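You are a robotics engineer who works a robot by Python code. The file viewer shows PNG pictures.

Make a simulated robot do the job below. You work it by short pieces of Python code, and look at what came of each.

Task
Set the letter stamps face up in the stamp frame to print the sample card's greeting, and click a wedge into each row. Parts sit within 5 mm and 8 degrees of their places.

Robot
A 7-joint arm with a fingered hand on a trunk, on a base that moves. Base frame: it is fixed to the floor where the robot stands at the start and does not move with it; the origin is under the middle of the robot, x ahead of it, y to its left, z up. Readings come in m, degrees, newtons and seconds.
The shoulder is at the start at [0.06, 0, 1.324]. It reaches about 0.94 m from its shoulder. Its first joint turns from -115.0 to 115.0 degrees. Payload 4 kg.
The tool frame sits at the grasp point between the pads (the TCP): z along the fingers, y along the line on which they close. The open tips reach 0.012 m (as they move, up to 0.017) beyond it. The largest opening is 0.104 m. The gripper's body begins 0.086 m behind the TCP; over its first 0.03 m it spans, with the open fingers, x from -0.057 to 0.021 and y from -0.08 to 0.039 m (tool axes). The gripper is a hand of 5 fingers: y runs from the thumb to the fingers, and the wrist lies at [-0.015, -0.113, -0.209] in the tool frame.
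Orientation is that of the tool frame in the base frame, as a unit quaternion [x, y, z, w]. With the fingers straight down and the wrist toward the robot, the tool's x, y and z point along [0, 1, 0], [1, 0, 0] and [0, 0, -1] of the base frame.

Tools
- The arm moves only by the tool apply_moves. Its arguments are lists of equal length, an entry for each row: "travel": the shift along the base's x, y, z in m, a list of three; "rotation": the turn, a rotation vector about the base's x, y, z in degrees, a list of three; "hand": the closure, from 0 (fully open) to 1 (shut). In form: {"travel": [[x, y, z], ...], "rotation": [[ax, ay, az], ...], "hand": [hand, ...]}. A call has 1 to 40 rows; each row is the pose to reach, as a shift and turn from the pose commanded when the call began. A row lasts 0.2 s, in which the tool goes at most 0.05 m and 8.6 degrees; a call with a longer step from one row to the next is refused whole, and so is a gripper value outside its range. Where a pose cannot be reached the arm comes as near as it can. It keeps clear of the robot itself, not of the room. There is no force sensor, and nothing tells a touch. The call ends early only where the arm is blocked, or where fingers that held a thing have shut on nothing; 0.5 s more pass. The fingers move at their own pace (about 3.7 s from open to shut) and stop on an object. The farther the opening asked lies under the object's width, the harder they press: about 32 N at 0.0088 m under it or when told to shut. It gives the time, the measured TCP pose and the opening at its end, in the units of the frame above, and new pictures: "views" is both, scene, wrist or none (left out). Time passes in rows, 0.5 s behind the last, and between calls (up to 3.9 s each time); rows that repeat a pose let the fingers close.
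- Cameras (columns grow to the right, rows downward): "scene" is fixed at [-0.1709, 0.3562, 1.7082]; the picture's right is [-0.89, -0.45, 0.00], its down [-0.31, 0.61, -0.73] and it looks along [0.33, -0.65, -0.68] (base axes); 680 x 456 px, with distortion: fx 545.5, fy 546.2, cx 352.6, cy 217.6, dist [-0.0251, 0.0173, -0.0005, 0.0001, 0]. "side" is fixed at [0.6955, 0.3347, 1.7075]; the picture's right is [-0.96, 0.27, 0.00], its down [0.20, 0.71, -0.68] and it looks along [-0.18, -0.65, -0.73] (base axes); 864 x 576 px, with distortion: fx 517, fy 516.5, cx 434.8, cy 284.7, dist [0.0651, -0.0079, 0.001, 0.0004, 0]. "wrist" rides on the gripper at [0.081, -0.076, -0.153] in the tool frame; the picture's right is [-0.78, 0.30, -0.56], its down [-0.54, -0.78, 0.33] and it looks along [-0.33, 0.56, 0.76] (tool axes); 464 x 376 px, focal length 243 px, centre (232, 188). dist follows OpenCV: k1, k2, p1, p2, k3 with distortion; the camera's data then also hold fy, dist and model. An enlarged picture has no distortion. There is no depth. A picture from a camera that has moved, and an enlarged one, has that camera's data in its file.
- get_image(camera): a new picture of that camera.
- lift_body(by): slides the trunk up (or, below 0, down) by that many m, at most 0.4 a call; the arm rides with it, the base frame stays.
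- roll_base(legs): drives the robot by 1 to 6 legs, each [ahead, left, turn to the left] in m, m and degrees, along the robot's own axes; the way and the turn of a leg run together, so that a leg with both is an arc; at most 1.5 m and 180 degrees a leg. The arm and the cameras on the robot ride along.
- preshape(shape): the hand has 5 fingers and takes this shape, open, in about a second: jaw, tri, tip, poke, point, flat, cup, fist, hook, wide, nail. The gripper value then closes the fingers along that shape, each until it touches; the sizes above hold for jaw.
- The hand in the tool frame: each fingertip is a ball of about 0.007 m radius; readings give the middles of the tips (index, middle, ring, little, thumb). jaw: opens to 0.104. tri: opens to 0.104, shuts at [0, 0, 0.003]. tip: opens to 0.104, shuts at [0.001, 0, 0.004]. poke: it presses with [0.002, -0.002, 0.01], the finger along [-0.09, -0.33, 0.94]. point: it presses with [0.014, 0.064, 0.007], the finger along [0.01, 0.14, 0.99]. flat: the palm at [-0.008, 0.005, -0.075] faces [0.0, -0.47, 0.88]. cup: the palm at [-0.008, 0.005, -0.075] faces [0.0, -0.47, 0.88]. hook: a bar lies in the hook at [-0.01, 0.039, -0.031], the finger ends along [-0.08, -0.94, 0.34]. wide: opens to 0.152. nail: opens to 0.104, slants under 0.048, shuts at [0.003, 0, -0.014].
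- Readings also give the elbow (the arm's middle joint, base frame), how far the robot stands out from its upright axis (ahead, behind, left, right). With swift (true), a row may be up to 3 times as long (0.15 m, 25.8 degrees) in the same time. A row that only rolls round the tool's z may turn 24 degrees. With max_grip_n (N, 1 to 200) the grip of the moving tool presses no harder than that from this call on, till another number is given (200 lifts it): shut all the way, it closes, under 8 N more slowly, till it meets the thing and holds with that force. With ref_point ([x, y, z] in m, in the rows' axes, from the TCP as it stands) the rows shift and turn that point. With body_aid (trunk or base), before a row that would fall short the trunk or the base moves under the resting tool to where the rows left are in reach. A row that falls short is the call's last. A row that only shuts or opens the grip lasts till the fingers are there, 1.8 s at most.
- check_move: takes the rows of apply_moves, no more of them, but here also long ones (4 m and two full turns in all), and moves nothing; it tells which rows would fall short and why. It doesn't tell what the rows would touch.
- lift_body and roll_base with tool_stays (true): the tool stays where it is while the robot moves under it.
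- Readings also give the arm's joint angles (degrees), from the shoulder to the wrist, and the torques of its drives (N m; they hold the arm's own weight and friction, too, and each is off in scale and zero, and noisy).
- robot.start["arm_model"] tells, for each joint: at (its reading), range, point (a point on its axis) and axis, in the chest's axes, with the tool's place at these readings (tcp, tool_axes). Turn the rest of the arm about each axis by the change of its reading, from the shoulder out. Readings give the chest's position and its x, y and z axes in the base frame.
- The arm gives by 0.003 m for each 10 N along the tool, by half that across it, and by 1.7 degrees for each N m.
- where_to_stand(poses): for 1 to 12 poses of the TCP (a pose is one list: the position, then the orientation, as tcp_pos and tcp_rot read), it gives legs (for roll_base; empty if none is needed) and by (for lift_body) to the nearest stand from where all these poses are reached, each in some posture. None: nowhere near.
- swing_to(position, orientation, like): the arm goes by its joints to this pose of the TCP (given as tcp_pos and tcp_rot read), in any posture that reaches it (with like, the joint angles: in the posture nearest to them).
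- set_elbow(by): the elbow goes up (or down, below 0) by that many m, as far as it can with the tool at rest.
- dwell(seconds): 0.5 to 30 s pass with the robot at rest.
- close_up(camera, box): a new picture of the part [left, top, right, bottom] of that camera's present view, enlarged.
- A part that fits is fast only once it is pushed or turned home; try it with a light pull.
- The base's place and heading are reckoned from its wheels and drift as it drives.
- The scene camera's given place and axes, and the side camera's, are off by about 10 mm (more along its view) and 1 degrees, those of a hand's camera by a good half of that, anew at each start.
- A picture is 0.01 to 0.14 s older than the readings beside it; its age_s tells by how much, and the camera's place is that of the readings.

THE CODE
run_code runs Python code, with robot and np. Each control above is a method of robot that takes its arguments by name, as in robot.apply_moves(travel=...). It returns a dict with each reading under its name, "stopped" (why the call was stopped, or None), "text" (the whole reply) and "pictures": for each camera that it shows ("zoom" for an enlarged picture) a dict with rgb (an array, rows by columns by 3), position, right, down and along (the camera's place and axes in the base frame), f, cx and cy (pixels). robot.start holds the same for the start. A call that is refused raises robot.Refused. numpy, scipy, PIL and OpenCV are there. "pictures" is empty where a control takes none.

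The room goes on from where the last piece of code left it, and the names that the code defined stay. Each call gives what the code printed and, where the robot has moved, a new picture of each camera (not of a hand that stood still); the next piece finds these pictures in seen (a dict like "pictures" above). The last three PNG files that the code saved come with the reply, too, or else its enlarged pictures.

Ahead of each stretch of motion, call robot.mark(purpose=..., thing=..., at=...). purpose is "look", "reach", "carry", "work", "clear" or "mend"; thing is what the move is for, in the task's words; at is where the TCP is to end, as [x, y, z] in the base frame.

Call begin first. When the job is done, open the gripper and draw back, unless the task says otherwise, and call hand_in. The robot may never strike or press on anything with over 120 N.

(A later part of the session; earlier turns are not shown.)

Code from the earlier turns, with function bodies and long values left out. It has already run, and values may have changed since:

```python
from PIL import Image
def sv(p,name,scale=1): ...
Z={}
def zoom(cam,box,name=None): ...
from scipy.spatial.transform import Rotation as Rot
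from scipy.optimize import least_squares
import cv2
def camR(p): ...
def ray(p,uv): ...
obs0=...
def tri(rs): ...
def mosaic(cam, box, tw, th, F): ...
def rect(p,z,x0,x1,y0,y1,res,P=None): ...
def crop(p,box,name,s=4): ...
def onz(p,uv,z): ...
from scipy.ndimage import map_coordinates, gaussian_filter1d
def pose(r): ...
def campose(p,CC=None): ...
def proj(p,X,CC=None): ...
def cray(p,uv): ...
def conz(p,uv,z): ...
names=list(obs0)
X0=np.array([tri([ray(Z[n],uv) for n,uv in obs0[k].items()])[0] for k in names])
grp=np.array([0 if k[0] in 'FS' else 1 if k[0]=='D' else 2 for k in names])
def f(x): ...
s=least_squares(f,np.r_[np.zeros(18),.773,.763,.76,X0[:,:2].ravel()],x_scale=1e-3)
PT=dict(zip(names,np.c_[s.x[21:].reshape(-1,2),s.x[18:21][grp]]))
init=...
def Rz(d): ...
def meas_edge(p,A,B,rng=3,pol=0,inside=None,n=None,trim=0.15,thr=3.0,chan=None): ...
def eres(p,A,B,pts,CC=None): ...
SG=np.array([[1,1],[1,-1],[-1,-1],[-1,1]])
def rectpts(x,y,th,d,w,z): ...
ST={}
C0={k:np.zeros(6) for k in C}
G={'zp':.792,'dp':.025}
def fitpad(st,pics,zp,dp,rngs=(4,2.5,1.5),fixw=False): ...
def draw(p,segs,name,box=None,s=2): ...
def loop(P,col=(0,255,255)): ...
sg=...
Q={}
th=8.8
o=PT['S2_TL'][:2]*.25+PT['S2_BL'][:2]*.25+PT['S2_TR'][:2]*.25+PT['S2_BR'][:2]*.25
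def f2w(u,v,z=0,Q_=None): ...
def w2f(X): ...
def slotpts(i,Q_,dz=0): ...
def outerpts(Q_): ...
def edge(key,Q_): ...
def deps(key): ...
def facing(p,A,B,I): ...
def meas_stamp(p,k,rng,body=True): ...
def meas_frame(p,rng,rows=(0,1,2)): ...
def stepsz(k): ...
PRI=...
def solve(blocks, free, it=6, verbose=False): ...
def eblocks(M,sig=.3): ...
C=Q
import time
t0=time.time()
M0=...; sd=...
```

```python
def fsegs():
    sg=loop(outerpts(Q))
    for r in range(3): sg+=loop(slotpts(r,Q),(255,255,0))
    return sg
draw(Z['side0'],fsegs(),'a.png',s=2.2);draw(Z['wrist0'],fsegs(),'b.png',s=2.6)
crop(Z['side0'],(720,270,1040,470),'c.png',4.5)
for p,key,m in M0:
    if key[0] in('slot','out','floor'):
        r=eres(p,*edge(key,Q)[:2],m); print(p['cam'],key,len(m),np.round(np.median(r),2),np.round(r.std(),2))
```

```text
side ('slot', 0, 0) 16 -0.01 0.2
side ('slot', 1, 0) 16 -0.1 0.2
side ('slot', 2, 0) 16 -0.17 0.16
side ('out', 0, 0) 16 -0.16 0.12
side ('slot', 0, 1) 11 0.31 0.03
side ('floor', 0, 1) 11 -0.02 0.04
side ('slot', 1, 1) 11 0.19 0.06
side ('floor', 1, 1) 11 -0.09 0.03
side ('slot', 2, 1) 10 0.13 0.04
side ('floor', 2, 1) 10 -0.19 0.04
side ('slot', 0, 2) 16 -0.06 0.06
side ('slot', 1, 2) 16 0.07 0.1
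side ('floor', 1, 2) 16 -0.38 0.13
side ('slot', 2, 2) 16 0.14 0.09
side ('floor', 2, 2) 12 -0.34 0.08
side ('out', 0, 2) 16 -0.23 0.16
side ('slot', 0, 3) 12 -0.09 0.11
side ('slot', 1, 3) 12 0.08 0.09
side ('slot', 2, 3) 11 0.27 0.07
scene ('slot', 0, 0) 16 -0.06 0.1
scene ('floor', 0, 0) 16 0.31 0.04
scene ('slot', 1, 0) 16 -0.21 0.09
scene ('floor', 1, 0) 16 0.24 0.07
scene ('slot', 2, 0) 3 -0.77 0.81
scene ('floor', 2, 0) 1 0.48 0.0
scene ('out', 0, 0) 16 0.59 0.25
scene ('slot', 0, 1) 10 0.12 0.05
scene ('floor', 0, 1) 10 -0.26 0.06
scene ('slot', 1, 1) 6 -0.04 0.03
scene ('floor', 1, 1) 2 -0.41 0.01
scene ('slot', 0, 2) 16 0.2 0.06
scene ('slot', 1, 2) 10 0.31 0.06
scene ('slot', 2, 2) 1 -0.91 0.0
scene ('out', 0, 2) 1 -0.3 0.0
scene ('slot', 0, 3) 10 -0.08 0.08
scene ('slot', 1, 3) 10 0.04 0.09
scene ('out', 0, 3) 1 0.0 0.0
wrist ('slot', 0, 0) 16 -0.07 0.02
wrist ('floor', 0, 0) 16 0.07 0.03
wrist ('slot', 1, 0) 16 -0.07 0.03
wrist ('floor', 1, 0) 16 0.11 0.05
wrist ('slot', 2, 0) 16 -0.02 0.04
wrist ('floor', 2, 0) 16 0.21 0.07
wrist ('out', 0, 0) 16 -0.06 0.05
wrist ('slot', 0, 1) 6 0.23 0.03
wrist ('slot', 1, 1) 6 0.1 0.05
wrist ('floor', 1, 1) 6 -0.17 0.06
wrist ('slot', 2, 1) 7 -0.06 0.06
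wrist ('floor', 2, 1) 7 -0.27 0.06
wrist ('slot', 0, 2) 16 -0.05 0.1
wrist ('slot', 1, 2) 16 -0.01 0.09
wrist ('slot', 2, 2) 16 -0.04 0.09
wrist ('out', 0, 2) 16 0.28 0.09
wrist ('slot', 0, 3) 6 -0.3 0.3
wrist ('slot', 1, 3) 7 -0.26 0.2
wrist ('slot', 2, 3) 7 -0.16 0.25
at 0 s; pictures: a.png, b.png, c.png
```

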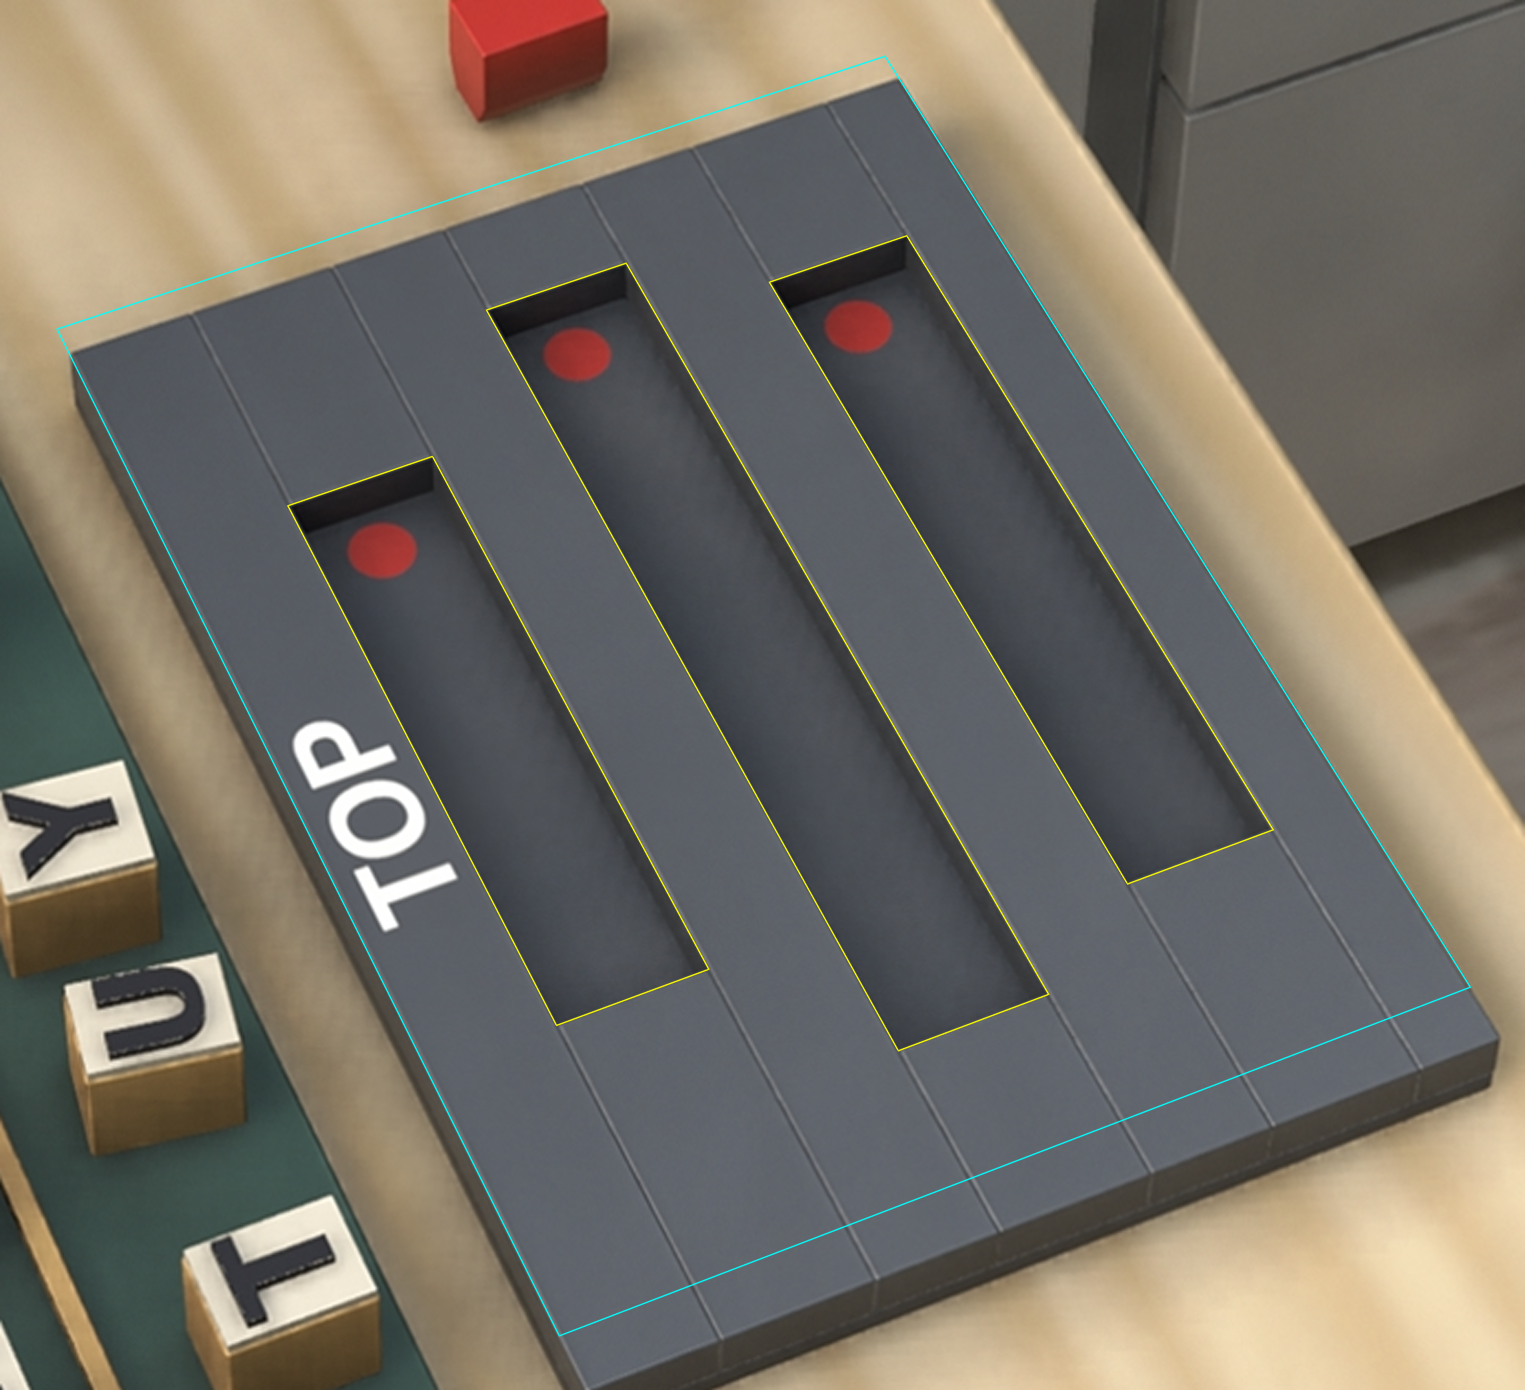

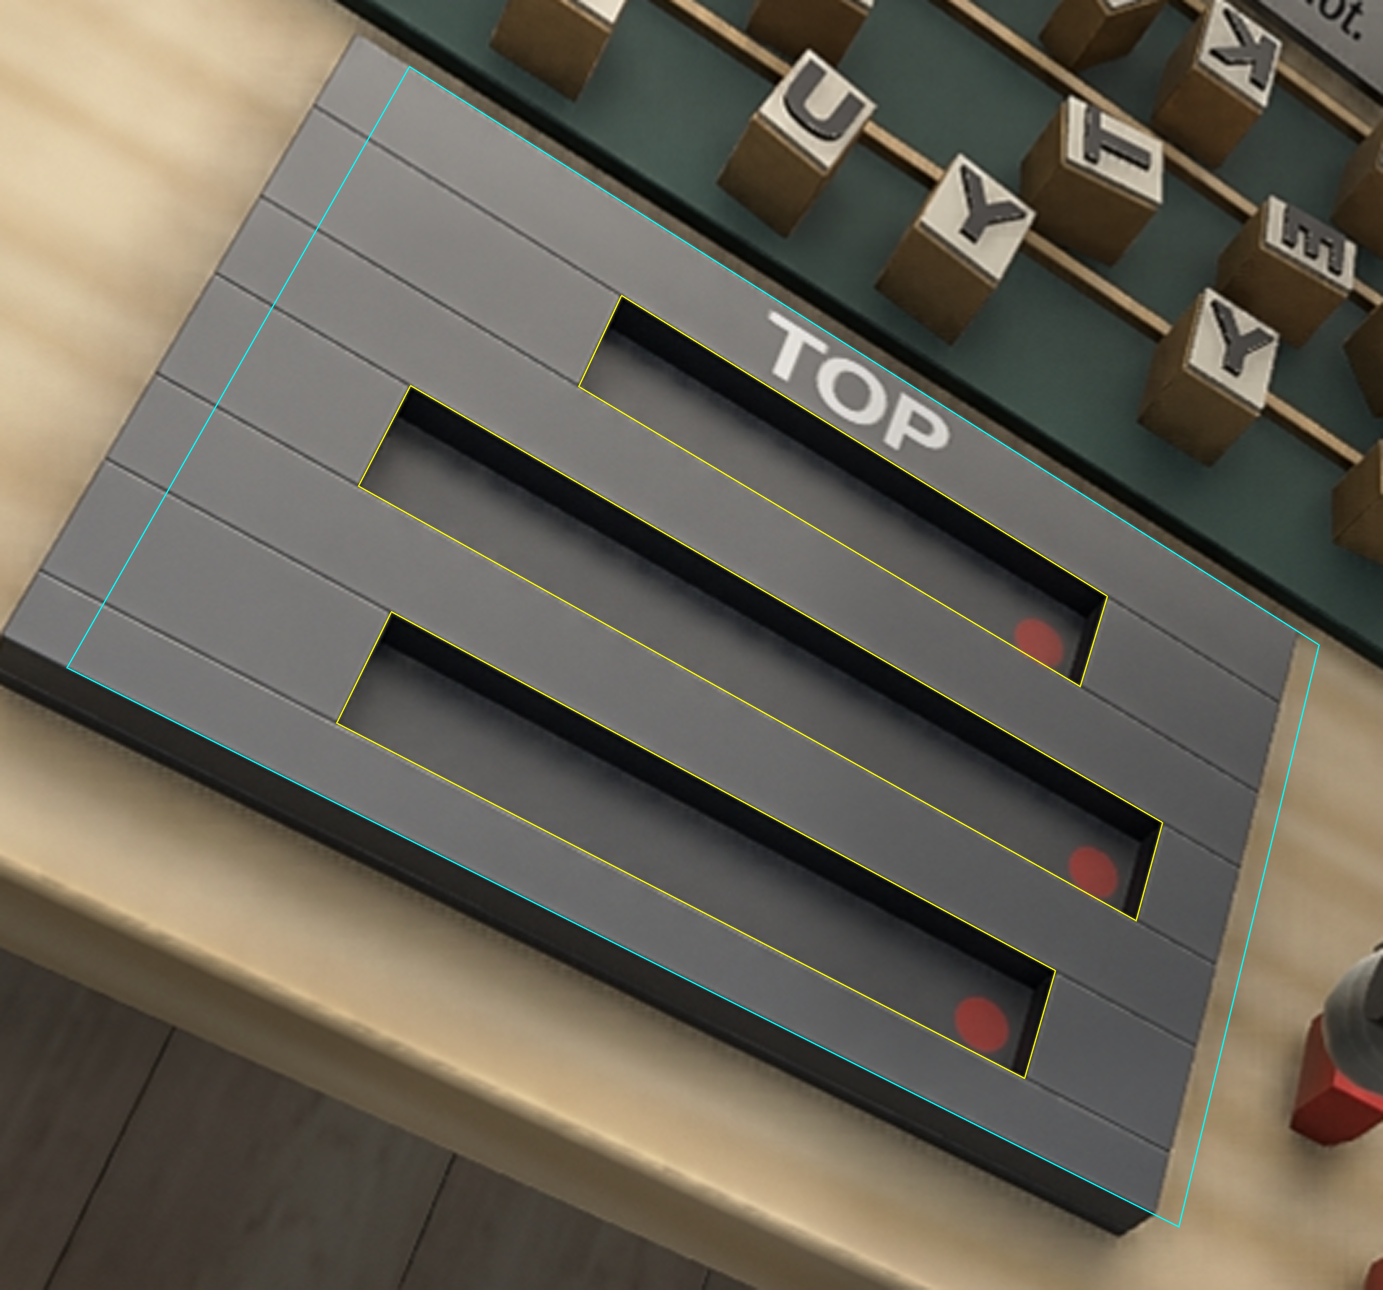

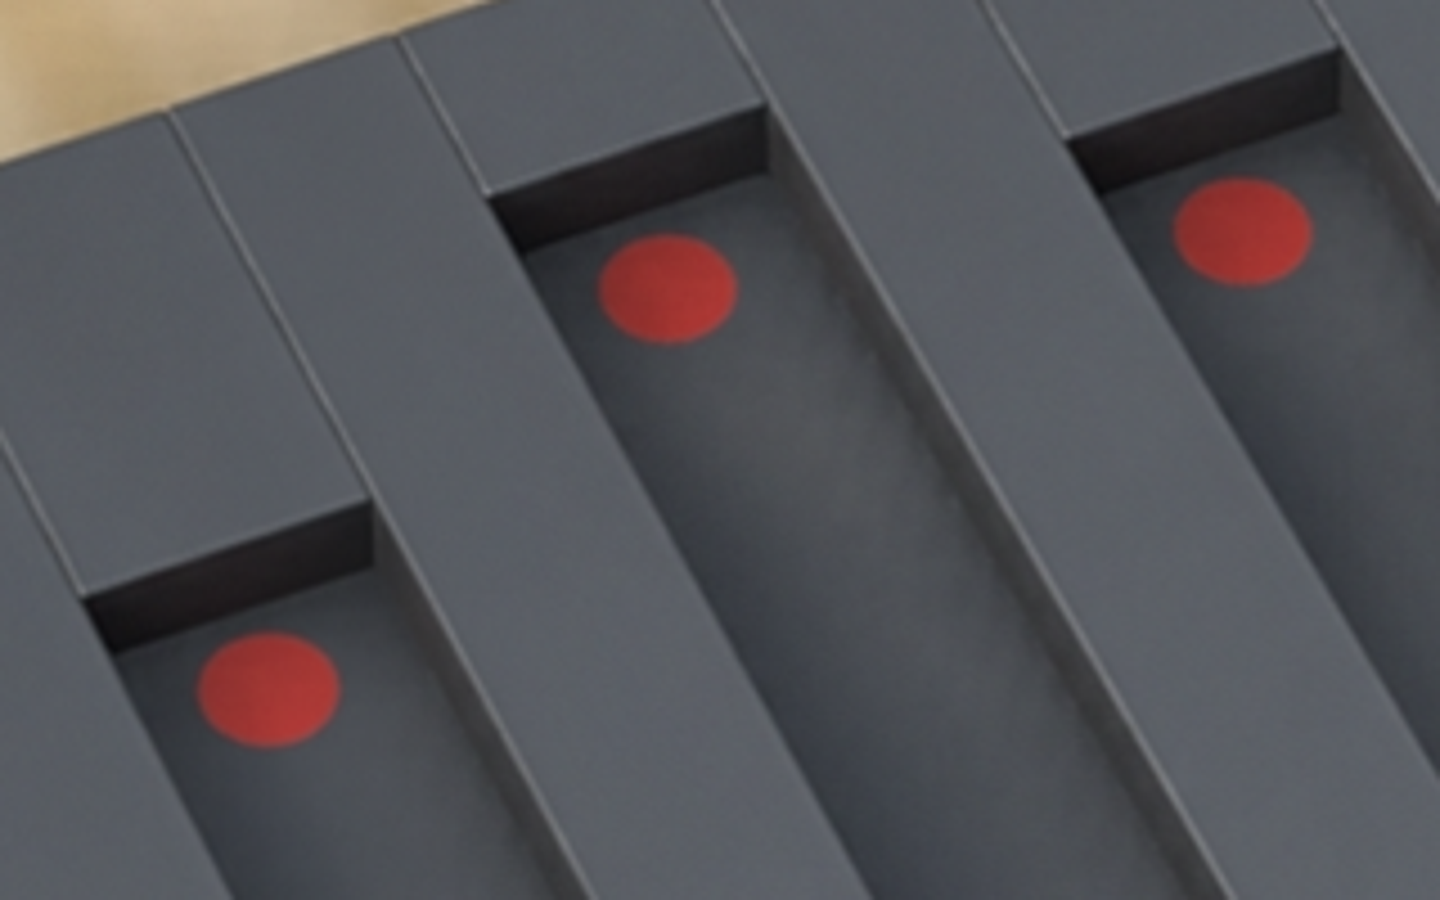

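```python
Q['FD']=np.r_[Q['FD'],0.0105]; Q['FD'][7]=.228
def outerpts(Q_):
    d=Q_['FD']; c=f2w((d[5]+d[6])/2,d[9],0,Q_); return rectpts(c[0],c[1],Q_['FP'][2],d[5]-d[6],d[7],c[2])
for rng in (4,1.5):
    M0=[]
    for pn in ['side0','scene0','wrist0']:
        M0+=[m for m in meas_frame(Z[pn],rng) if len(m[2])>3]
        for k in ST: M0+=meas_stamp(Z[pn],k,1.5)
    e,sd=solve(eblocks(M0),list(Q),it=3)
print(Q['FD'],Q['FP'],Q['G'])
for k in ['D1','D2','D3']: print(k,w2f(conz(Z['fr'],obs0[k]['fr'],Q['FP'][3]-.0093)))
# wedge 3 top corners, side (crop b: origin 1150,1490, x5) and scene
sw=[(377,99),(626,229),(450,635),(205,497)]; sw=[(1150+a/5,1490+b/5) for a,b in sw]
cw=[(225,1224),(227,1264),(145,1286),(144,1245)]
W3=[]
for a,b in zip(sw,cw):
    X,e=tri([cray(Z['side0'],a),cray(Z['scene0'],b)]);W3.append(X);print(X,e)
W3=np.array(W3);print([np.linalg.norm(W3[i]-W3[i-1]) for i in range(4)],W3.mean(0))
print('bottom',tri([cray(Z['side0'],(1150+372/5,1490+736/5)),cray(Z['scene0'],(166,1314))]))
zw=W3[:,2].mean()
for cs in ([(395,402),(472,376),(494,409),(415,436)],[(516,291),(591,267),(613,299),(537,325)]):
    P=np.array([conz(Z['wd'],c,zw) for c in cs]);print(P.mean(0),[np.linalg.norm(P[i]-P[i-1]) for i in range(4)],np.degrees(np.arctan2(*(P[0]+P[3]-P[1]-P[2])[1::-1])))
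zoom('side',[225,300,365,500],'card')
for n,a in [('card top +y',(109,245)),('card top -y',(353,38)),('bot +y',(283,421)),('bot -y',(486,203))]:
    print(n,[np.round(proj(Z['card'],conz(Z['a'],a,z))) for z in (.765,.9,.92,.94,.96)])
```

```text
[ 0.02708  0.04863  0.11647  0.16979  0.1413   0.08474 -0.0771  -1.63404  0.00951 -0.92242] [ 0.48266 -0.33223  8.76087  0.77523] [0.7904  0.02496 0.00043 0.76734]
D1 [ 0.04806 -0.04984 -0.0093 ]
D2 [ 0.00017 -0.07645 -0.0093 ]
D3 [-0.04851 -0.06205 -0.0093 ]
[0.51015 0.0549  0.78213] [np.float64(0.00026782303257520473), np.float64(0.00026782303257508915)]
[0.49874 0.06534 0.78201] [np.float64(0.00023122624109446347), np.float64(0.00023122624109437256)]
[0.5158  0.0832  0.78181] [np.float64(1.0074342007486796e-05), np.float64(1.0074342007536985e-05)]
[0.52685 0.07282 0.78252] [np.float64(9.500844075057628e-06), np.float64(9.500844075042331e-06)]
[np.float64(0.024498093135523952), np.float64(0.01547251393150091), np.float64(0.024699383632226193), np.float64(0.01518682182050738)] [0.51288 0.06907 0.78212]
bottom (array([0.51788, 0.08115, 0.76053]), [np.float64(0.00013179289383865258), np.float64(0.00013179289383865678)])
[ 0.48503 -0.47683  0.78212] [np.float64(0.01472392569963916), np.float64(0.024911634676244687), np.float64(0.014698698054567309), np.float64(0.025426894774153722)] 9.906002690531427
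[ 0.43874 -0.51106  0.78212] [np.float64(0.015415756516406193), np.float64(0.024937025678578677), np.float64(0.014872930997265568), np.float64(0.025383639593529173)] 9.690393366145337
Traceback (most recent call last):
  File "code12", line 26, in <module>
    print(n,[np.round(proj(Z['card'],conz(Z['a'],a,z))) for z in (.765,.9,.92,.94,.96)])
                      ~~~~^^^^^^^^^^^^^^^^^^^^^^^^^^^^
  File "code8", line 16, in proj
    o,R=campose(p,CC); c=(np.asarray(X)-o)@R
        ~~~~~~~^^^^^^
  File "code8", line 11, in campose
    c=(CC or C)[p['cam']]
                ~^^^^^^^
KeyError: 'cam'
at 0 s; pictures: card.png
```

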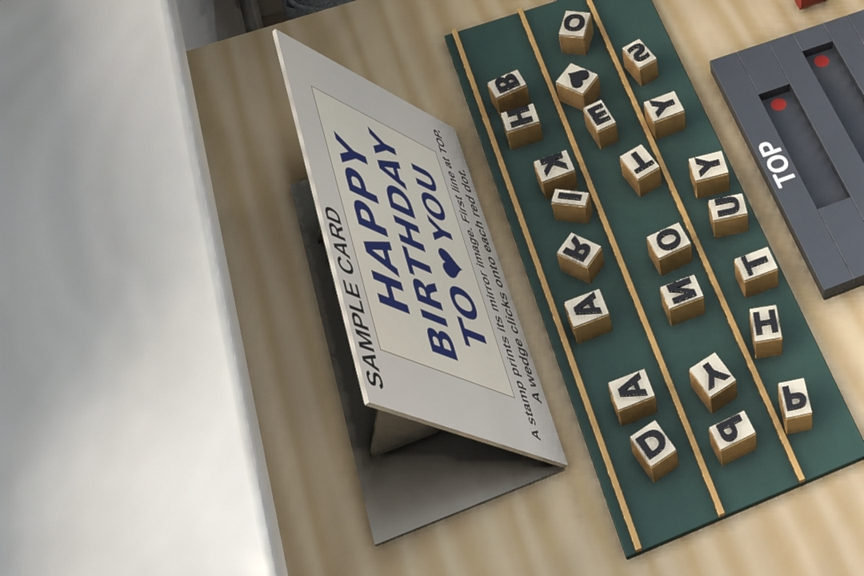

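```python
def zoom(cam,box,name=None):
    r=robot.close_up(camera=cam,box=[float(b) for b in box]); z=r['pictures']['zoom']; z['cam']=cam
    if name: sv(z,name+'.png'); Z[name]=z
    return z
Z['card']['cam']='side'
CARD=[]
for n,a,b in [('card top +y',(109,245),(368,404)),('card top -y',(353,38),(277,31)),('bot +y',(283,421),(566,464)),('bot -y',(486,203),(453,126))]:
    X,e=tri([cray(Z['a'],a),cray(Z['card'],b)]);print(n,X,e[0],w2f(X));CARD.append(X)
vs=[w2f(conz(Z['fr'],obs0[k]['fr'],Q['FP'][3]))[1] for k in ['F_TL','F_BL','F_TR','F_BR']];print(vs)
Q['FD'][7]=(vs[0]+vs[1]-vs[2]-vs[3])/2;Q['FD'][9]=np.mean(vs)
for rng in (3,1.5):
    M0=[]
    for pn in ['side0','scene0','wrist0']:
        M0+=[m for m in meas_frame(Z[pn],rng) if len(m[2])>3]
        for k in ST: M0+=meas_stamp(Z[pn],k,1.5)
    e,sd=solve(eblocks(M0),list(Q),it=3)
print(Q['FD'],Q['FP'],Q['G'])
am=robot.start['arm_model']; q0=np.array(am['at']); AP=np.array(am['point']); AX=np.array(am['axis']); AX/=np.linalg.norm(AX,axis=1)[:,None]; RG=np.array(am['range'])
T0=np.array(am['tcp']); R0=np.array(am['tool_axes']).T
def fk(q):
    R=np.eye(3);t=np.zeros(3);pts=[]
    for i in range(7):
        pts.append(R@AP[i]+t)
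        Ri=Rot.from_rotvec(AX[i]*np.radians(q[i]-q0[i])).as_matrix()
        t=t+R@(AP[i]-Ri@AP[i]);R=R@Ri
    return R@T0+t,R@R0,np.array(pts)
print(fk(np.zeros(7)))
RD=np.array([[0,1,0],[1,0,0],[0,0,-1.]]).T
def Rt(yaw): return Rz(yaw)@RD
def qt(yaw): return list(Rot.from_matrix(Rt(yaw)).as_quat())
def P7(x,y,z,yaw): return [float(x),float(y),float(z)]+qt(yaw)
ps_=[P7(*Q[k][:2],.79,Q[k][2]) for k in ['D','R','HE','O2','Y1','I','H1']]+[P7(*Q['B'][:2],.79,16.8),P7(*f2w(0,-.058)[:2],.79,188.8),P7(*f2w(-.048,.06)[:2],.79,8.8),P7(.513,.069,.78,47),P7(.439,-.511,.78,9.7)]
print(robot.where_to_stand(poses=ps_)['text'])
```

```text
card top +y [ 0.8335  -0.10651  0.92857] 0.0006928079700374242 [0.38113 0.16965 0.15333]
card top -y [ 0.87741 -0.39826  0.92896] 0.00045797372550974964 [ 0.38009 -0.12538  0.15372]
bot +y [ 0.7414  -0.12322  0.76508] 0.00020734909249094216 [ 0.28756  0.16716 -0.01016]
bot -y [ 0.78654 -0.41569  0.76524] 0.002231013077053765 [ 0.28762 -0.12877 -0.01   ]
[np.float64(0.12195713474918435), np.float64(0.12217276937743395), np.float64(-0.10479928186249071), np.float64(-0.10501905275523132)]
[ 0.02707  0.04861  0.11639  0.16967  0.14119  0.08471 -0.07707  0.22736  0.00951  0.00836] [ 0.48245 -0.33181  8.76296  0.77562] [0.79075 0.02494 0.00044 0.76769]
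(array([0.09503, 0.01736, 0.9356 ]), array([[ 0.00001, -0.7987 ,  0.60173],
       [ 1.     ,  0.00064,  0.00083],
       [-0.00105,  0.60173,  0.7987 ]]), array([[ 0.0599 ,  0.0013 , -0.0999 ],
       [ 0.05989,  0.00141,  0.0001 ],
       [ 0.05988,  0.00154,  0.10515],
       [ 0.0598 ,  0.00178,  0.35016],
       [ 0.05983,  0.00187,  0.46215],
       [ 0.0598 ,  0.00209,  0.70021],
       [ 0.05976,  0.00218,  0.77019]]))
legs: [[0.3, -0.225, 0.0]]
by: 0.0
at 0 s; pictures: scene, wrist, side
```

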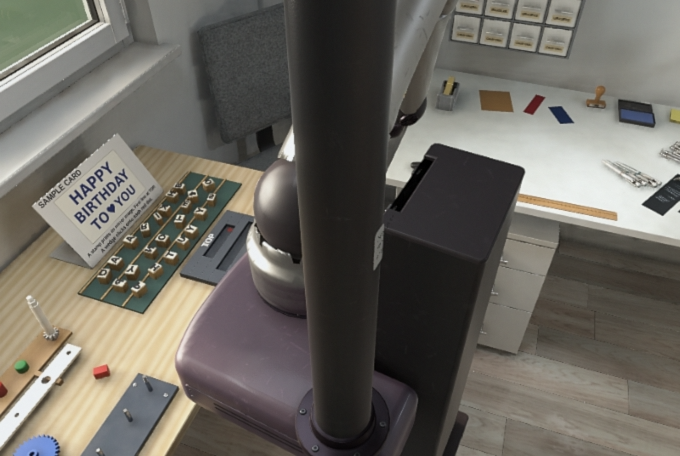

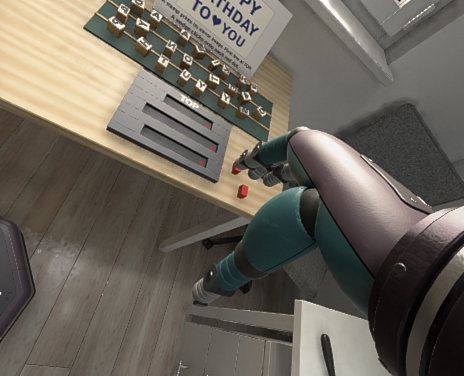

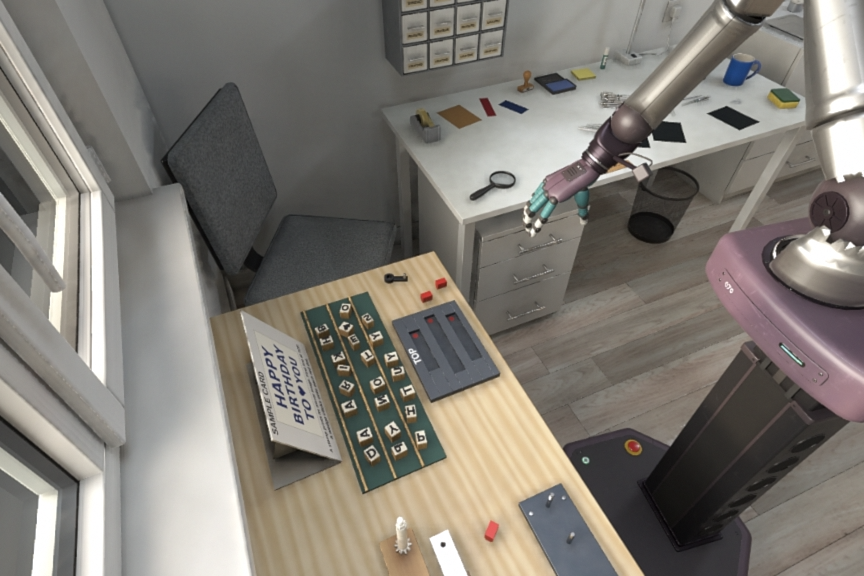

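```python
p_now,R_now=pose(robot.start)
def chk(poses,base=(0,0,0),p0=p_now,y0=0):
    tr=[];ro=[]
    last=(np.array(p0)+base,y0)
    for p,yaw in poses:
        n=int(abs(yaw-last[1])//100)+1
        for i in range(1,n+1):
            pp=last[0]+(np.array(p)-last[0])*i/n; yy=last[1]+(yaw-last[1])*i/n
            tr.append(list(map(float,pp-base-p0)));ro.append([0,0,float(yy-y0)])
        last=(np.array(p),yaw)
    try: r=robot.check_move(travel=tr,rotation=ro,hand=[0]*len(tr))
    except robot.Refused as e: return str(e)
    return r['text']
for b in [(0.0,-.3,0),(0.05,-.3,0),(0.1,-.3,0),(0.15,-.3,0),(0.05,-.3,-.1)]:
    b=np.array(b)
    print(b)
    print(' row3',chk([(f2w(0,0,.06),8.8),(f2w(-.0486,.06,.008),8.8),(f2w(-.0486,0,.008),8.8),(f2w(-.0486,-.06,.008),8.8),(f2w(-.0486,0.03,.06),8.8)],b))
    print(' D',chk([(f2w(0,0,.06),8.8),([.684,-.11,.84],112),([.684,-.11,.79],112)],b))
    print(' flip-',chk([([.74,-.43,.84],16.8),(f2w(0,-.058,.06),-171.2),(f2w(0,-.058,.008),-171.2)],b))
    print(' flip+',chk([([.74,-.43,.84],16.8),(f2w(0,-.058,.06),188.8),(f2w(0,-.058,.008),188.8)],b))
```

```text
[ 0.  -0.3  0. ]
 row3 every row is in reach
fingertips at the last pose, as now bent (base frame): [[0.486, 0.007, 0.834], [0.49, -0.01, 0.833], [0.493, -0.026, 0.837], [0.493, -0.042, 0.856], [0.372, -0.017, 0.835]]
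 D would fall short: row 3, 4 (row 3: joint 4 at its end (1 is at the shoulder); short by 0.03 m and 10.0 degrees; the last pose is in reach with the trunk moved by -0.2 m; with body_aid the robot looks for a place from which the rows are in reach)
fingertips at the last pose, as now bent (base frame): [[0.657, 0.243, 0.788], [0.672, 0.251, 0.787], [0.688, 0.257, 0.791], [0.703, 0.261, 0.81], [0.706, 0.137, 0.789]]
 flip- every row is in reach
fingertips at the last pose, as now bent (base frame): [[0.435, -0.102, 0.782], [0.432, -0.085, 0.781], [0.429, -0.069, 0.785], [0.429, -0.054, 0.804], [0.55, -0.078, 0.783]]
 flip+ every row is in reach
fingertips at the last pose, as now bent (base frame): [[0.435, -0.102, 0.782], [0.432, -0.085, 0.781], [0.429, -0.069, 0.785], [0.429, -0.054, 0.804], [0.55, -0.078, 0.783]]
[ 0.05 -0.3   0.  ]
 row3 every row is in reach
fingertips at the last pose, as now bent (base frame): [[0.436, 0.007, 0.834], [0.44, -0.01, 0.833], [0.443, -0.026, 0.837], [0.443, -0.042, 0.856], [0.322, -0.017, 0.835]]
 D would fall short: row 4 (row 4: joint 4 at its end (1 is at the shoulder); short by 0.028 m and 0.0 degrees; the last pose is in reach with the trunk moved by -0.05 m; with body_aid the robot looks for a place from which the rows are in reach)
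fingertips at the last pose, as now bent (base frame): [[0.607, 0.243, 0.788], [0.622, 0.251, 0.787], [0.638, 0.257, 0.791], [0.653, 0.261, 0.81], [0.656, 0.137, 0.789]]
 flip- every row is in reach
fingertips at the last pose, as now bent (base frame): [[0.385, -0.102, 0.782], [0.382, -0.085, 0.781], [0.379, -0.069, 0.785], [0.379, -0.054, 0.804], [0.5, -0.078, 0.783]]
 flip+ every row is in reach
fingertips at the last pose, as now bent (base frame): [[0.385, -0.102, 0.782], [0.382, -0.085, 0.781], [0.379, -0.069, 0.785], [0.379, -0.054, 0.804], [0.5, -0.078, 0.783]]
[ 0.1 -0.3  0. ]
 row3 every row is in reach
fingertips at the last pose, as now bent (base frame): [[0.386, 0.007, 0.834], [0.39, -0.01, 0.833], [0.393, -0.026, 0.837], [0.393, -0.042, 0.856], [0.272, -0.017, 0.835]]
 D every row is in reach
fingertips at the last pose, as now bent (base frame): [[0.557, 0.243, 0.788], [0.572, 0.251, 0.787], [0.588, 0.257, 0.791], [0.603, 0.261, 0.81], [0.606, 0.137, 0.789]]
 flip- every row is in reach
fingertips at the last pose, as now bent (base frame): [[0.335, -0.102, 0.782], [0.332, -0.085, 0.781], [0.329, -0.069, 0.785], [0.329, -0.054, 0.804], [0.45, -0.078, 0.783]]
 flip+ every row is in reach
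fingertips at the last pose, as now bent (base frame): [[0.335, -0.102, 0.782], [0.332, -0.085, 0.781], [0.329, -0.069, 0.785], [0.329, -0.054, 0.804], [0.45, -0.078, 0.783]]
[ 0.15 -0.3   0.  ]
 row3 every row is in reach
fingertips at the last pose, as now bent (base frame): [[0.336, 0.007, 0.834], [0.34, -0.01, 0.833], [0.343, -0.026, 0.837], [0.343, -0.042, 0.856], [0.222, -0.017, 0.835]]
 D every row is in reach
fingertips at the last pose, as now bent (base frame): [[0.507, 0.243, 0.788], [0.522, 0.251, 0.787], [0.538, 0.257, 0.791], [0.553, 0.261, 0.81], [0.556, 0.137, 0.789]]
 flip- every row is in reach
fingertips at the last pose, as now bent (base frame): [[0.285, -0.102, 0.782], [0.282, -0.085, 0.781], [0.279, -0.069, 0.785], [0.279, -0.054, 0.804], [0.4, -0.078, 0.783]]
 flip+ every row is in reach
fingertips at the last pose, as now bent (base frame): [[0.285, -0.102, 0.782], [0.282, -0.085, 0.781], [0.279, -0.069, 0.785], [0.279, -0.054, 0.804], [0.4, -0.078, 0.783]]
[ 0.05 -0.3  -0.1 ]
 row3 every row is in reach
fingertips at the last pose, as now bent (base frame): [[0.436, 0.007, 0.934], [0.44, -0.01, 0.933], [0.443, -0.026, 0.937], [0.443, -0.042, 0.956], [0.322, -0.017, 0.935]]
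 D every row is in reach
fingertips at the last pose, as now bent (base frame): [[0.607, 0.243, 0.888], [0.622, 0.251, 0.887], [0.638, 0.257, 0.891], [0.653, 0.261, 0.91], [0.656, 0.137, 0.889]]
 flip- every row is in reach
fingertips at the last pose, as now bent (base frame): [[0.385, -0.102, 0.882], [0.382, -0.085, 0.881], [0.379, -0.069, 0.885], [0.379, -0.054, 0.904], [0.5, -0.078, 0.883]]
 flip+ every row is in reach
fingertips at the last pose, as now bent (base frame): [[0.385, -0.102, 0.882], [0.382, -0.085, 0.881], [0.379, -0.069, 0.885], [0.379, -0.054, 0.904], [0.5, -0.078, 0.883]]
at 0 s; pictures: scene, wrist, side
```

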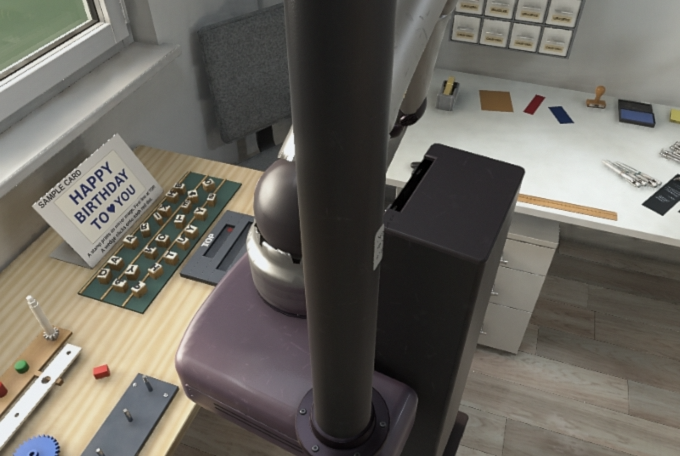

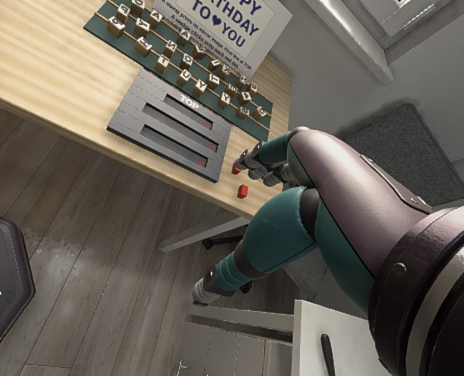

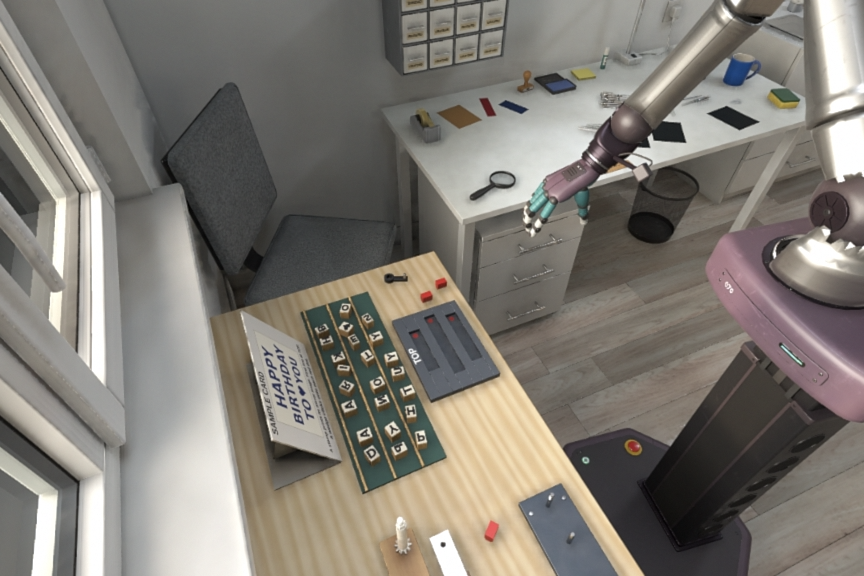

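```python
def short(t): return t.split('\n')[0][:170]
for b in [(0.12,-.33,-.05),(0.15,-.33,0),(0.15,-.33,-.05),(0.18,-.33,0),(0.18,-.33,-.05),(0.21,-.33,0),(0.12,-.33,-.1),(0.15,-.33,-.1)]:
    b=np.array(b)
    print(b)
    print(' row3',short(chk([(f2w(0,0,.06),8.8),(f2w(-.0486,.06,.008),8.8),(f2w(-.0486,0,.008),8.8),(f2w(-.0486,-.06,.008),8.8),(f2w(-.0486,0.03,.06),8.8),([.439,-.511,.83],9.7),([.439,-.511,.78],9.7)],b)))
    print(' far',short(chk([(f2w(0,0,.06),8.8),([.708,-.266,.79],138),([.687,-.42,.79],138),([.684,-.11,.79],112),([.513,.069,.78],47)],b)))
def dist_rect(pt,s):
    l=Rz(-s[2])[:2,:2]@(pt-s[:2]); d=np.abs(l)-[.0127,s[3]/2+.0002]; return np.linalg.norm(np.maximum(d,0))
for k in ST:
    s=Q[k]; a=np.array([np.cos(np.radians(s[2])),np.sin(np.radians(s[2]))]); o=[]
    for sg in (1,-1):
        pt=s[:2]+sg*a*(.017+.007)
        d=sorted((round((dist_rect(pt,Q[j])-.007)*1000,1),j) for j in ST if j!=k)[0]; o.append(d)
    print(k,[(float(a),b) for a,b in o])
```

```text
[ 0.12 -0.33 -0.05]
 row3 every row is in reach
 far every row is in reach
[ 0.15 -0.33  0.  ]
 row3 every row is in reach
 far every row is in reach
[ 0.15 -0.33 -0.05]
 row3 would fall short: row 1, 2, 3, 4, 5, 6 (row 1: the arm would meet the robot's body; short by 0.123 m and 3.0 degrees; another posture of the arm reaches the last pose; wi
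 far would fall short: row 1, 2 (row 1: the arm would meet the robot's body; short by 0.123 m and 3.0 degrees; another posture of the arm reaches the last pose; with body_aid 
[ 0.18 -0.33  0.  ]
 row3 would fall short: row 1, 2 (row 1: the arm would meet the robot's body; short by 0.108 m and 2.0 degrees; another posture of the arm reaches the last pose; with body_aid 
 far would fall short: row 1 (row 1: the arm would meet the robot's body; short by 0.108 m and 2.0 degrees; another posture of the arm reaches the last pose; with body_aid the
[ 0.18 -0.33 -0.05]
 row3 would fall short: row 1, 2, 3, 4, 5, 6 (row 1: the arm would meet the robot's body; short by 0.134 m and 3.0 degrees; another posture of the arm reaches the last pose; wi
 far would fall short: row 1, 2 (row 1: the arm would meet the robot's body; short by 0.134 m and 3.0 degrees; another posture of the arm reaches the last pose; with body_aid 
[ 0.21 -0.33  0.  ]
 row3 would fall short: row 1, 2 (row 1: the arm would meet the robot's body; short by 0.107 m and 2.0 degrees; another posture of the arm reaches the last pose; with body_aid 
 far would fall short: row 1 (row 1: the arm would meet the robot's body; short by 0.107 m and 2.0 degrees; another posture of the arm reaches the last pose; with body_aid the
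[ 0.12 -0.33 -0.1 ]
 row3 would fall short: row 5, 6 (row 5: the arm would meet the robot's body; short by 0.037 m and 0.0 degrees; another posture of the arm reaches the last pose; with body_aid 
 far every row is in reach
[ 0.15 -0.33 -0.1 ]
 row3 would fall short: row 1, 2, 3, 4, 5, 6 (row 1: the arm would meet the robot's body; short by 0.121 m and 3.0 degrees; another posture of the arm reaches the last pose; wi
 far would fall short: row 1, 2 (row 1: the arm would meet the robot's body; short by 0.121 m and 3.0 degrees; another posture of the arm reaches the last pose; with body_aid 
D [(25.3, 'P1'), (0.2, 'A1')]
A1 [(26.4, 'D'), (8.7, 'Y1')]
A2 [(38.9, 'R'), (20.6, 'N')]
R [(13.7, 'A2'), (21.1, 'I')]
I [(3.3, 'K'), (23.3, 'T1')]
K [(19.7, 'I'), (14.8, 'E')]
H1 [(20.7, 'B'), (15.3, 'HE')]
B [(13.0, 'HE'), (18.7, 'H1')]
P1 [(6.9, 'D'), (4.8, 'P2')]
Y1 [(1.9, 'P1'), (27.3, 'N')]
N [(20.3, 'A2'), (11.6, 'T2')]
O1 [(19.9, 'R'), (3.6, 'U')]
T1 [(20.1, 'Y2'), (10.8, 'E')]
E [(11.2, 'T1'), (-5.3, 'HE')]
HE [(2.8, 'E'), (16.2, 'B')]
O2 [(10.4, 'HE'), (54.8, 'S')]
P2 [(22.7, 'P1'), (13.9, 'H2')]
H2 [(14.2, 'P2'), (6.0, 'T2')]
T2 [(11.6, 'N'), (35.6, 'H2')]
U [(6.4, 'O1'), (27.0, 'Y2')]
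Y2 [(7.5, 'T1'), (24.6, 'U')]
Y3 [(7.2, 'E'), (40.9, 'S')]
S [(16.3, 'Y3'), (23.2, 'O2')]
at 0 s; pictures: scene, wrist, side
```

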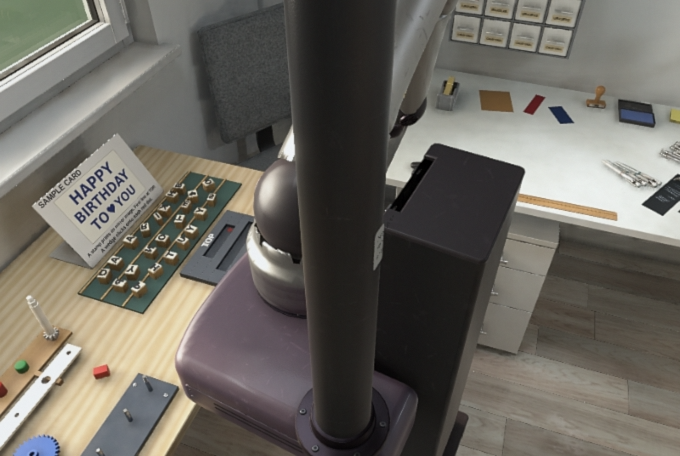

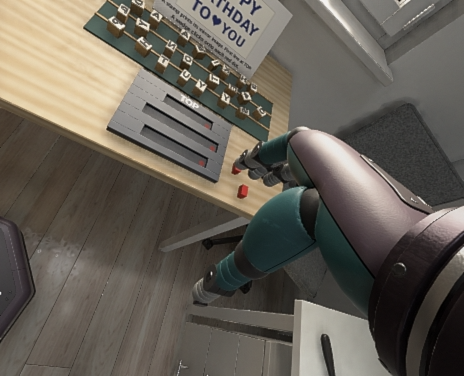

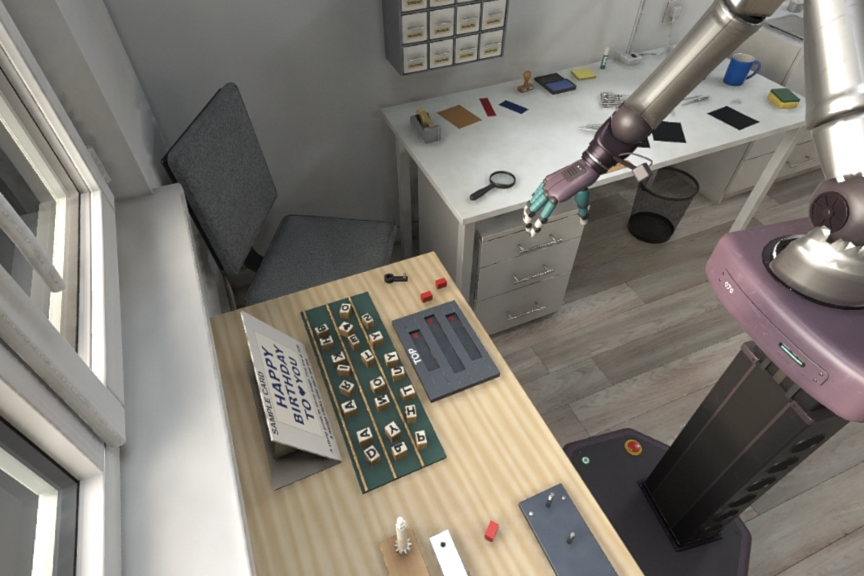

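```python
for b in [(0.12,-.35,-.05),(0.14,-.35,0),(0.16,-.35,0),(0.15,-.35,-.05),(0.18,-.35,0),(0.18,-.35,-.05),(0.21,-.35,0)]:
    b=np.array(b)
    print(b)
    pre=[(b+[.45,-.25,.95],5),([.62,-.37,.85],8.8)]
    print(' row3',short(chk(pre+[(f2w(-.0486,.06,.06),8.8),(f2w(-.0486,.06,.008),8.8),(f2w(-.0486,0,.008),8.8),(f2w(-.0486,-.06,.008),8.8),(f2w(-.0486,-0.06,.06),8.8),([.439,-.511,.83],9.7),([.439,-.511,.78],9.7)],b)))
    print(' far',short(chk(pre+[([.708,-.266,.79],138),([.687,-.42,.79],138),([.684,-.11,.79],112),([.513,.069,.78],47)],b)))
zoom('side',[690,200,864,440],'a')
```

```text
[ 0.12 -0.35 -0.05]
 row3 every row is in reach
 far every row is in reach
[ 0.14 -0.35  0.  ]
 row3 every row is in reach
 far every row is in reach
[ 0.16 -0.35  0.  ]
 row3 every row is in reach
 far every row is in reach
[ 0.15 -0.35 -0.05]
 row3 would fall short: row 3 (row 3: the arm would meet the robot's body; short by 0.019 m and 0.0 degrees; another posture of the arm reaches the last pose; with body_aid the
 far every row is in reach
[ 0.18 -0.35  0.  ]
 row3 every row is in reach
 far every row is in reach
[ 0.18 -0.35 -0.05]
 row3 would fall short: row 3, 4, 7, 8 (row 3: the arm would meet the robot's body; short by 0.057 m and 0.0 degrees; another posture of the arm reaches the last pose; with bod
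 far every row is in reach
[ 0.21 -0.35  0.  ]
 row3 every row is in reach
 far every row is in reach
at 0 s; pictures: scene, wrist, side, a.png
```

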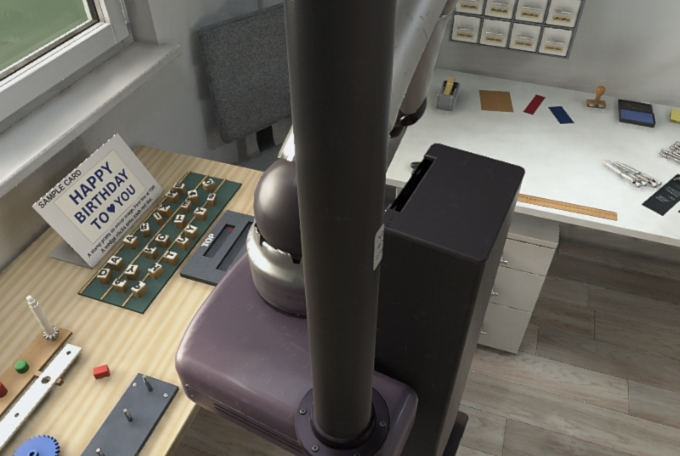

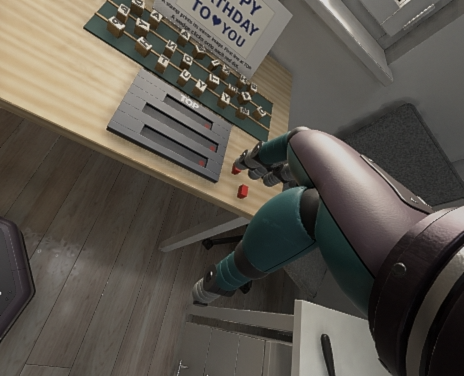

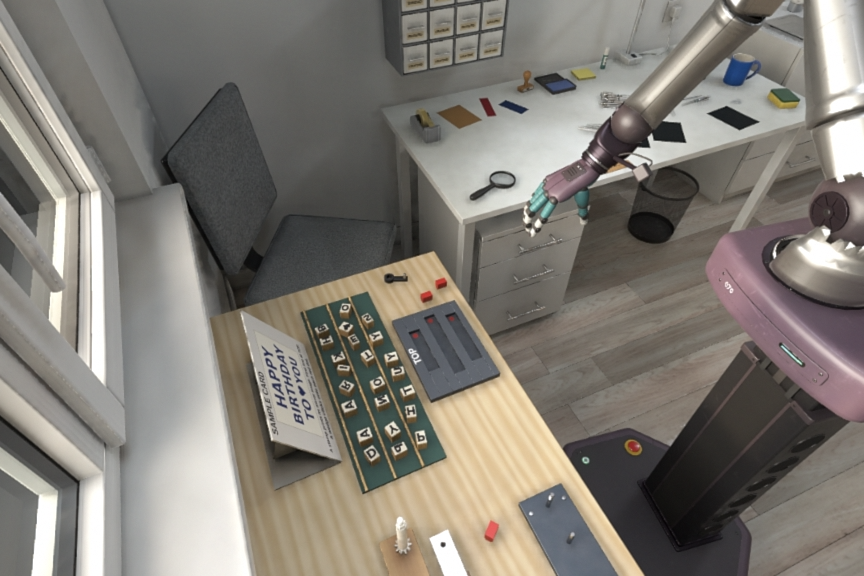

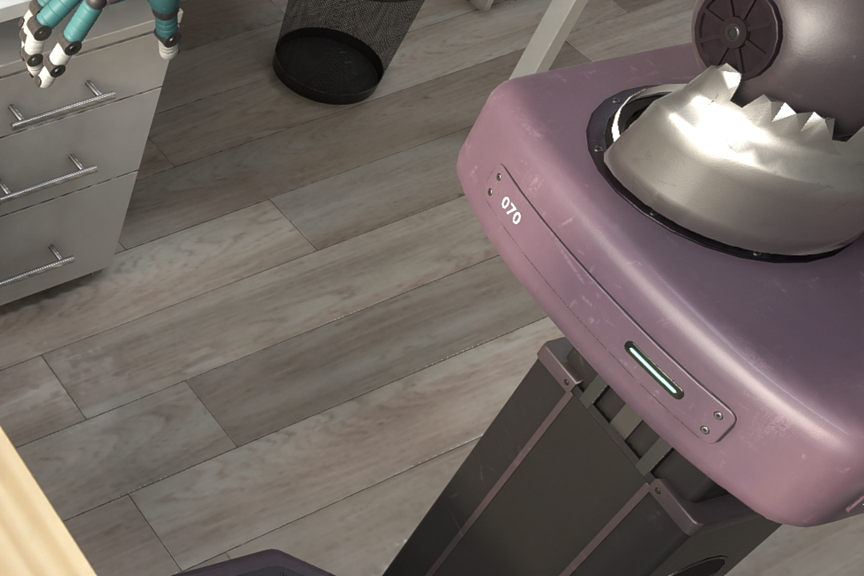

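```python
robot.mark(purpose='reach',thing='letter stamp Y',at=[0.6055,-0.313,0.79])
r=robot.roll_base(legs=[[0.15,-0.33,0]]);print(r['text'])
r=robot.preshape(shape='tip');print(r['text'])
last=r
```

```text
t: 2.7
tcp_pos: [0.3723, -0.7178, 1.0194]
tcp_rot: [0.706, 0.708, 0.001, -0.001]
opening: 0.1035
shape: jaw
fingertips: [[0.0061, 0.058, 0.003], [-0.0111, 0.0588, 0.0042], [-0.0278, 0.0591, -0.0008], [-0.0427, 0.0567, -0.0188], [0.0001, -0.059, 0.0023]]
joint angles: [95.7, 50.4, 15.0, 108.0, -125.9, -31.9, 44.7]
joint torques: [0.69, -20.12, 3.56, -2.49, 0.31, -0.37, -0.18]
elbow: [0.1851, -0.6032, 1.548]
trunk travel left (down, up): [-0.904, 0.086]
robot x, y, heading: [0.1492, -0.3332, 0.0]
stands out: [0.296, 0.276, 0.276, 0.459]
chest position: [0.1529, -0.3366, 1.3234]
chest axes: [[1.0, 0.0008, -0.0002], [-0.0008, 1.0, 0.0013], [0.0002, -0.0013, 1.0]]
t: 3.6
tcp_pos: [0.3723, -0.7178, 1.0196]
tcp_rot: [0.706, 0.708, 0.0, -0.001]
opening: 0.098
shape: tip
fingertips: [[0.0003, 0.0582, 0.0016], [-0.0092, -0.0029, -0.0419], [-0.0249, -0.0071, -0.05], [-0.0367, -0.0093, -0.0548], [0.0001, -0.059, 0.0023]]
joint angles: [95.8, 50.4, 15.0, 108.0, -125.8, -31.9, 44.6]
joint torques: [1.28, -20.24, 3.25, -2.65, 0.32, -0.32, -0.21]
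elbow: [0.1851, -0.6032, 1.548]
trunk travel left (down, up): [-0.904, 0.086]
robot x, y, heading: [0.1493, -0.3334, 0.0]
stands out: [0.287, 0.276, 0.276, 0.459]
chest position: [0.1529, -0.3365, 1.3234]
chest axes: [[1.0, 0.0008, -0.0001], [-0.0008, 1.0, 0.001], [0.0001, -0.001, 1.0]]
at 4 s; pictures: scene, wrist, side
```

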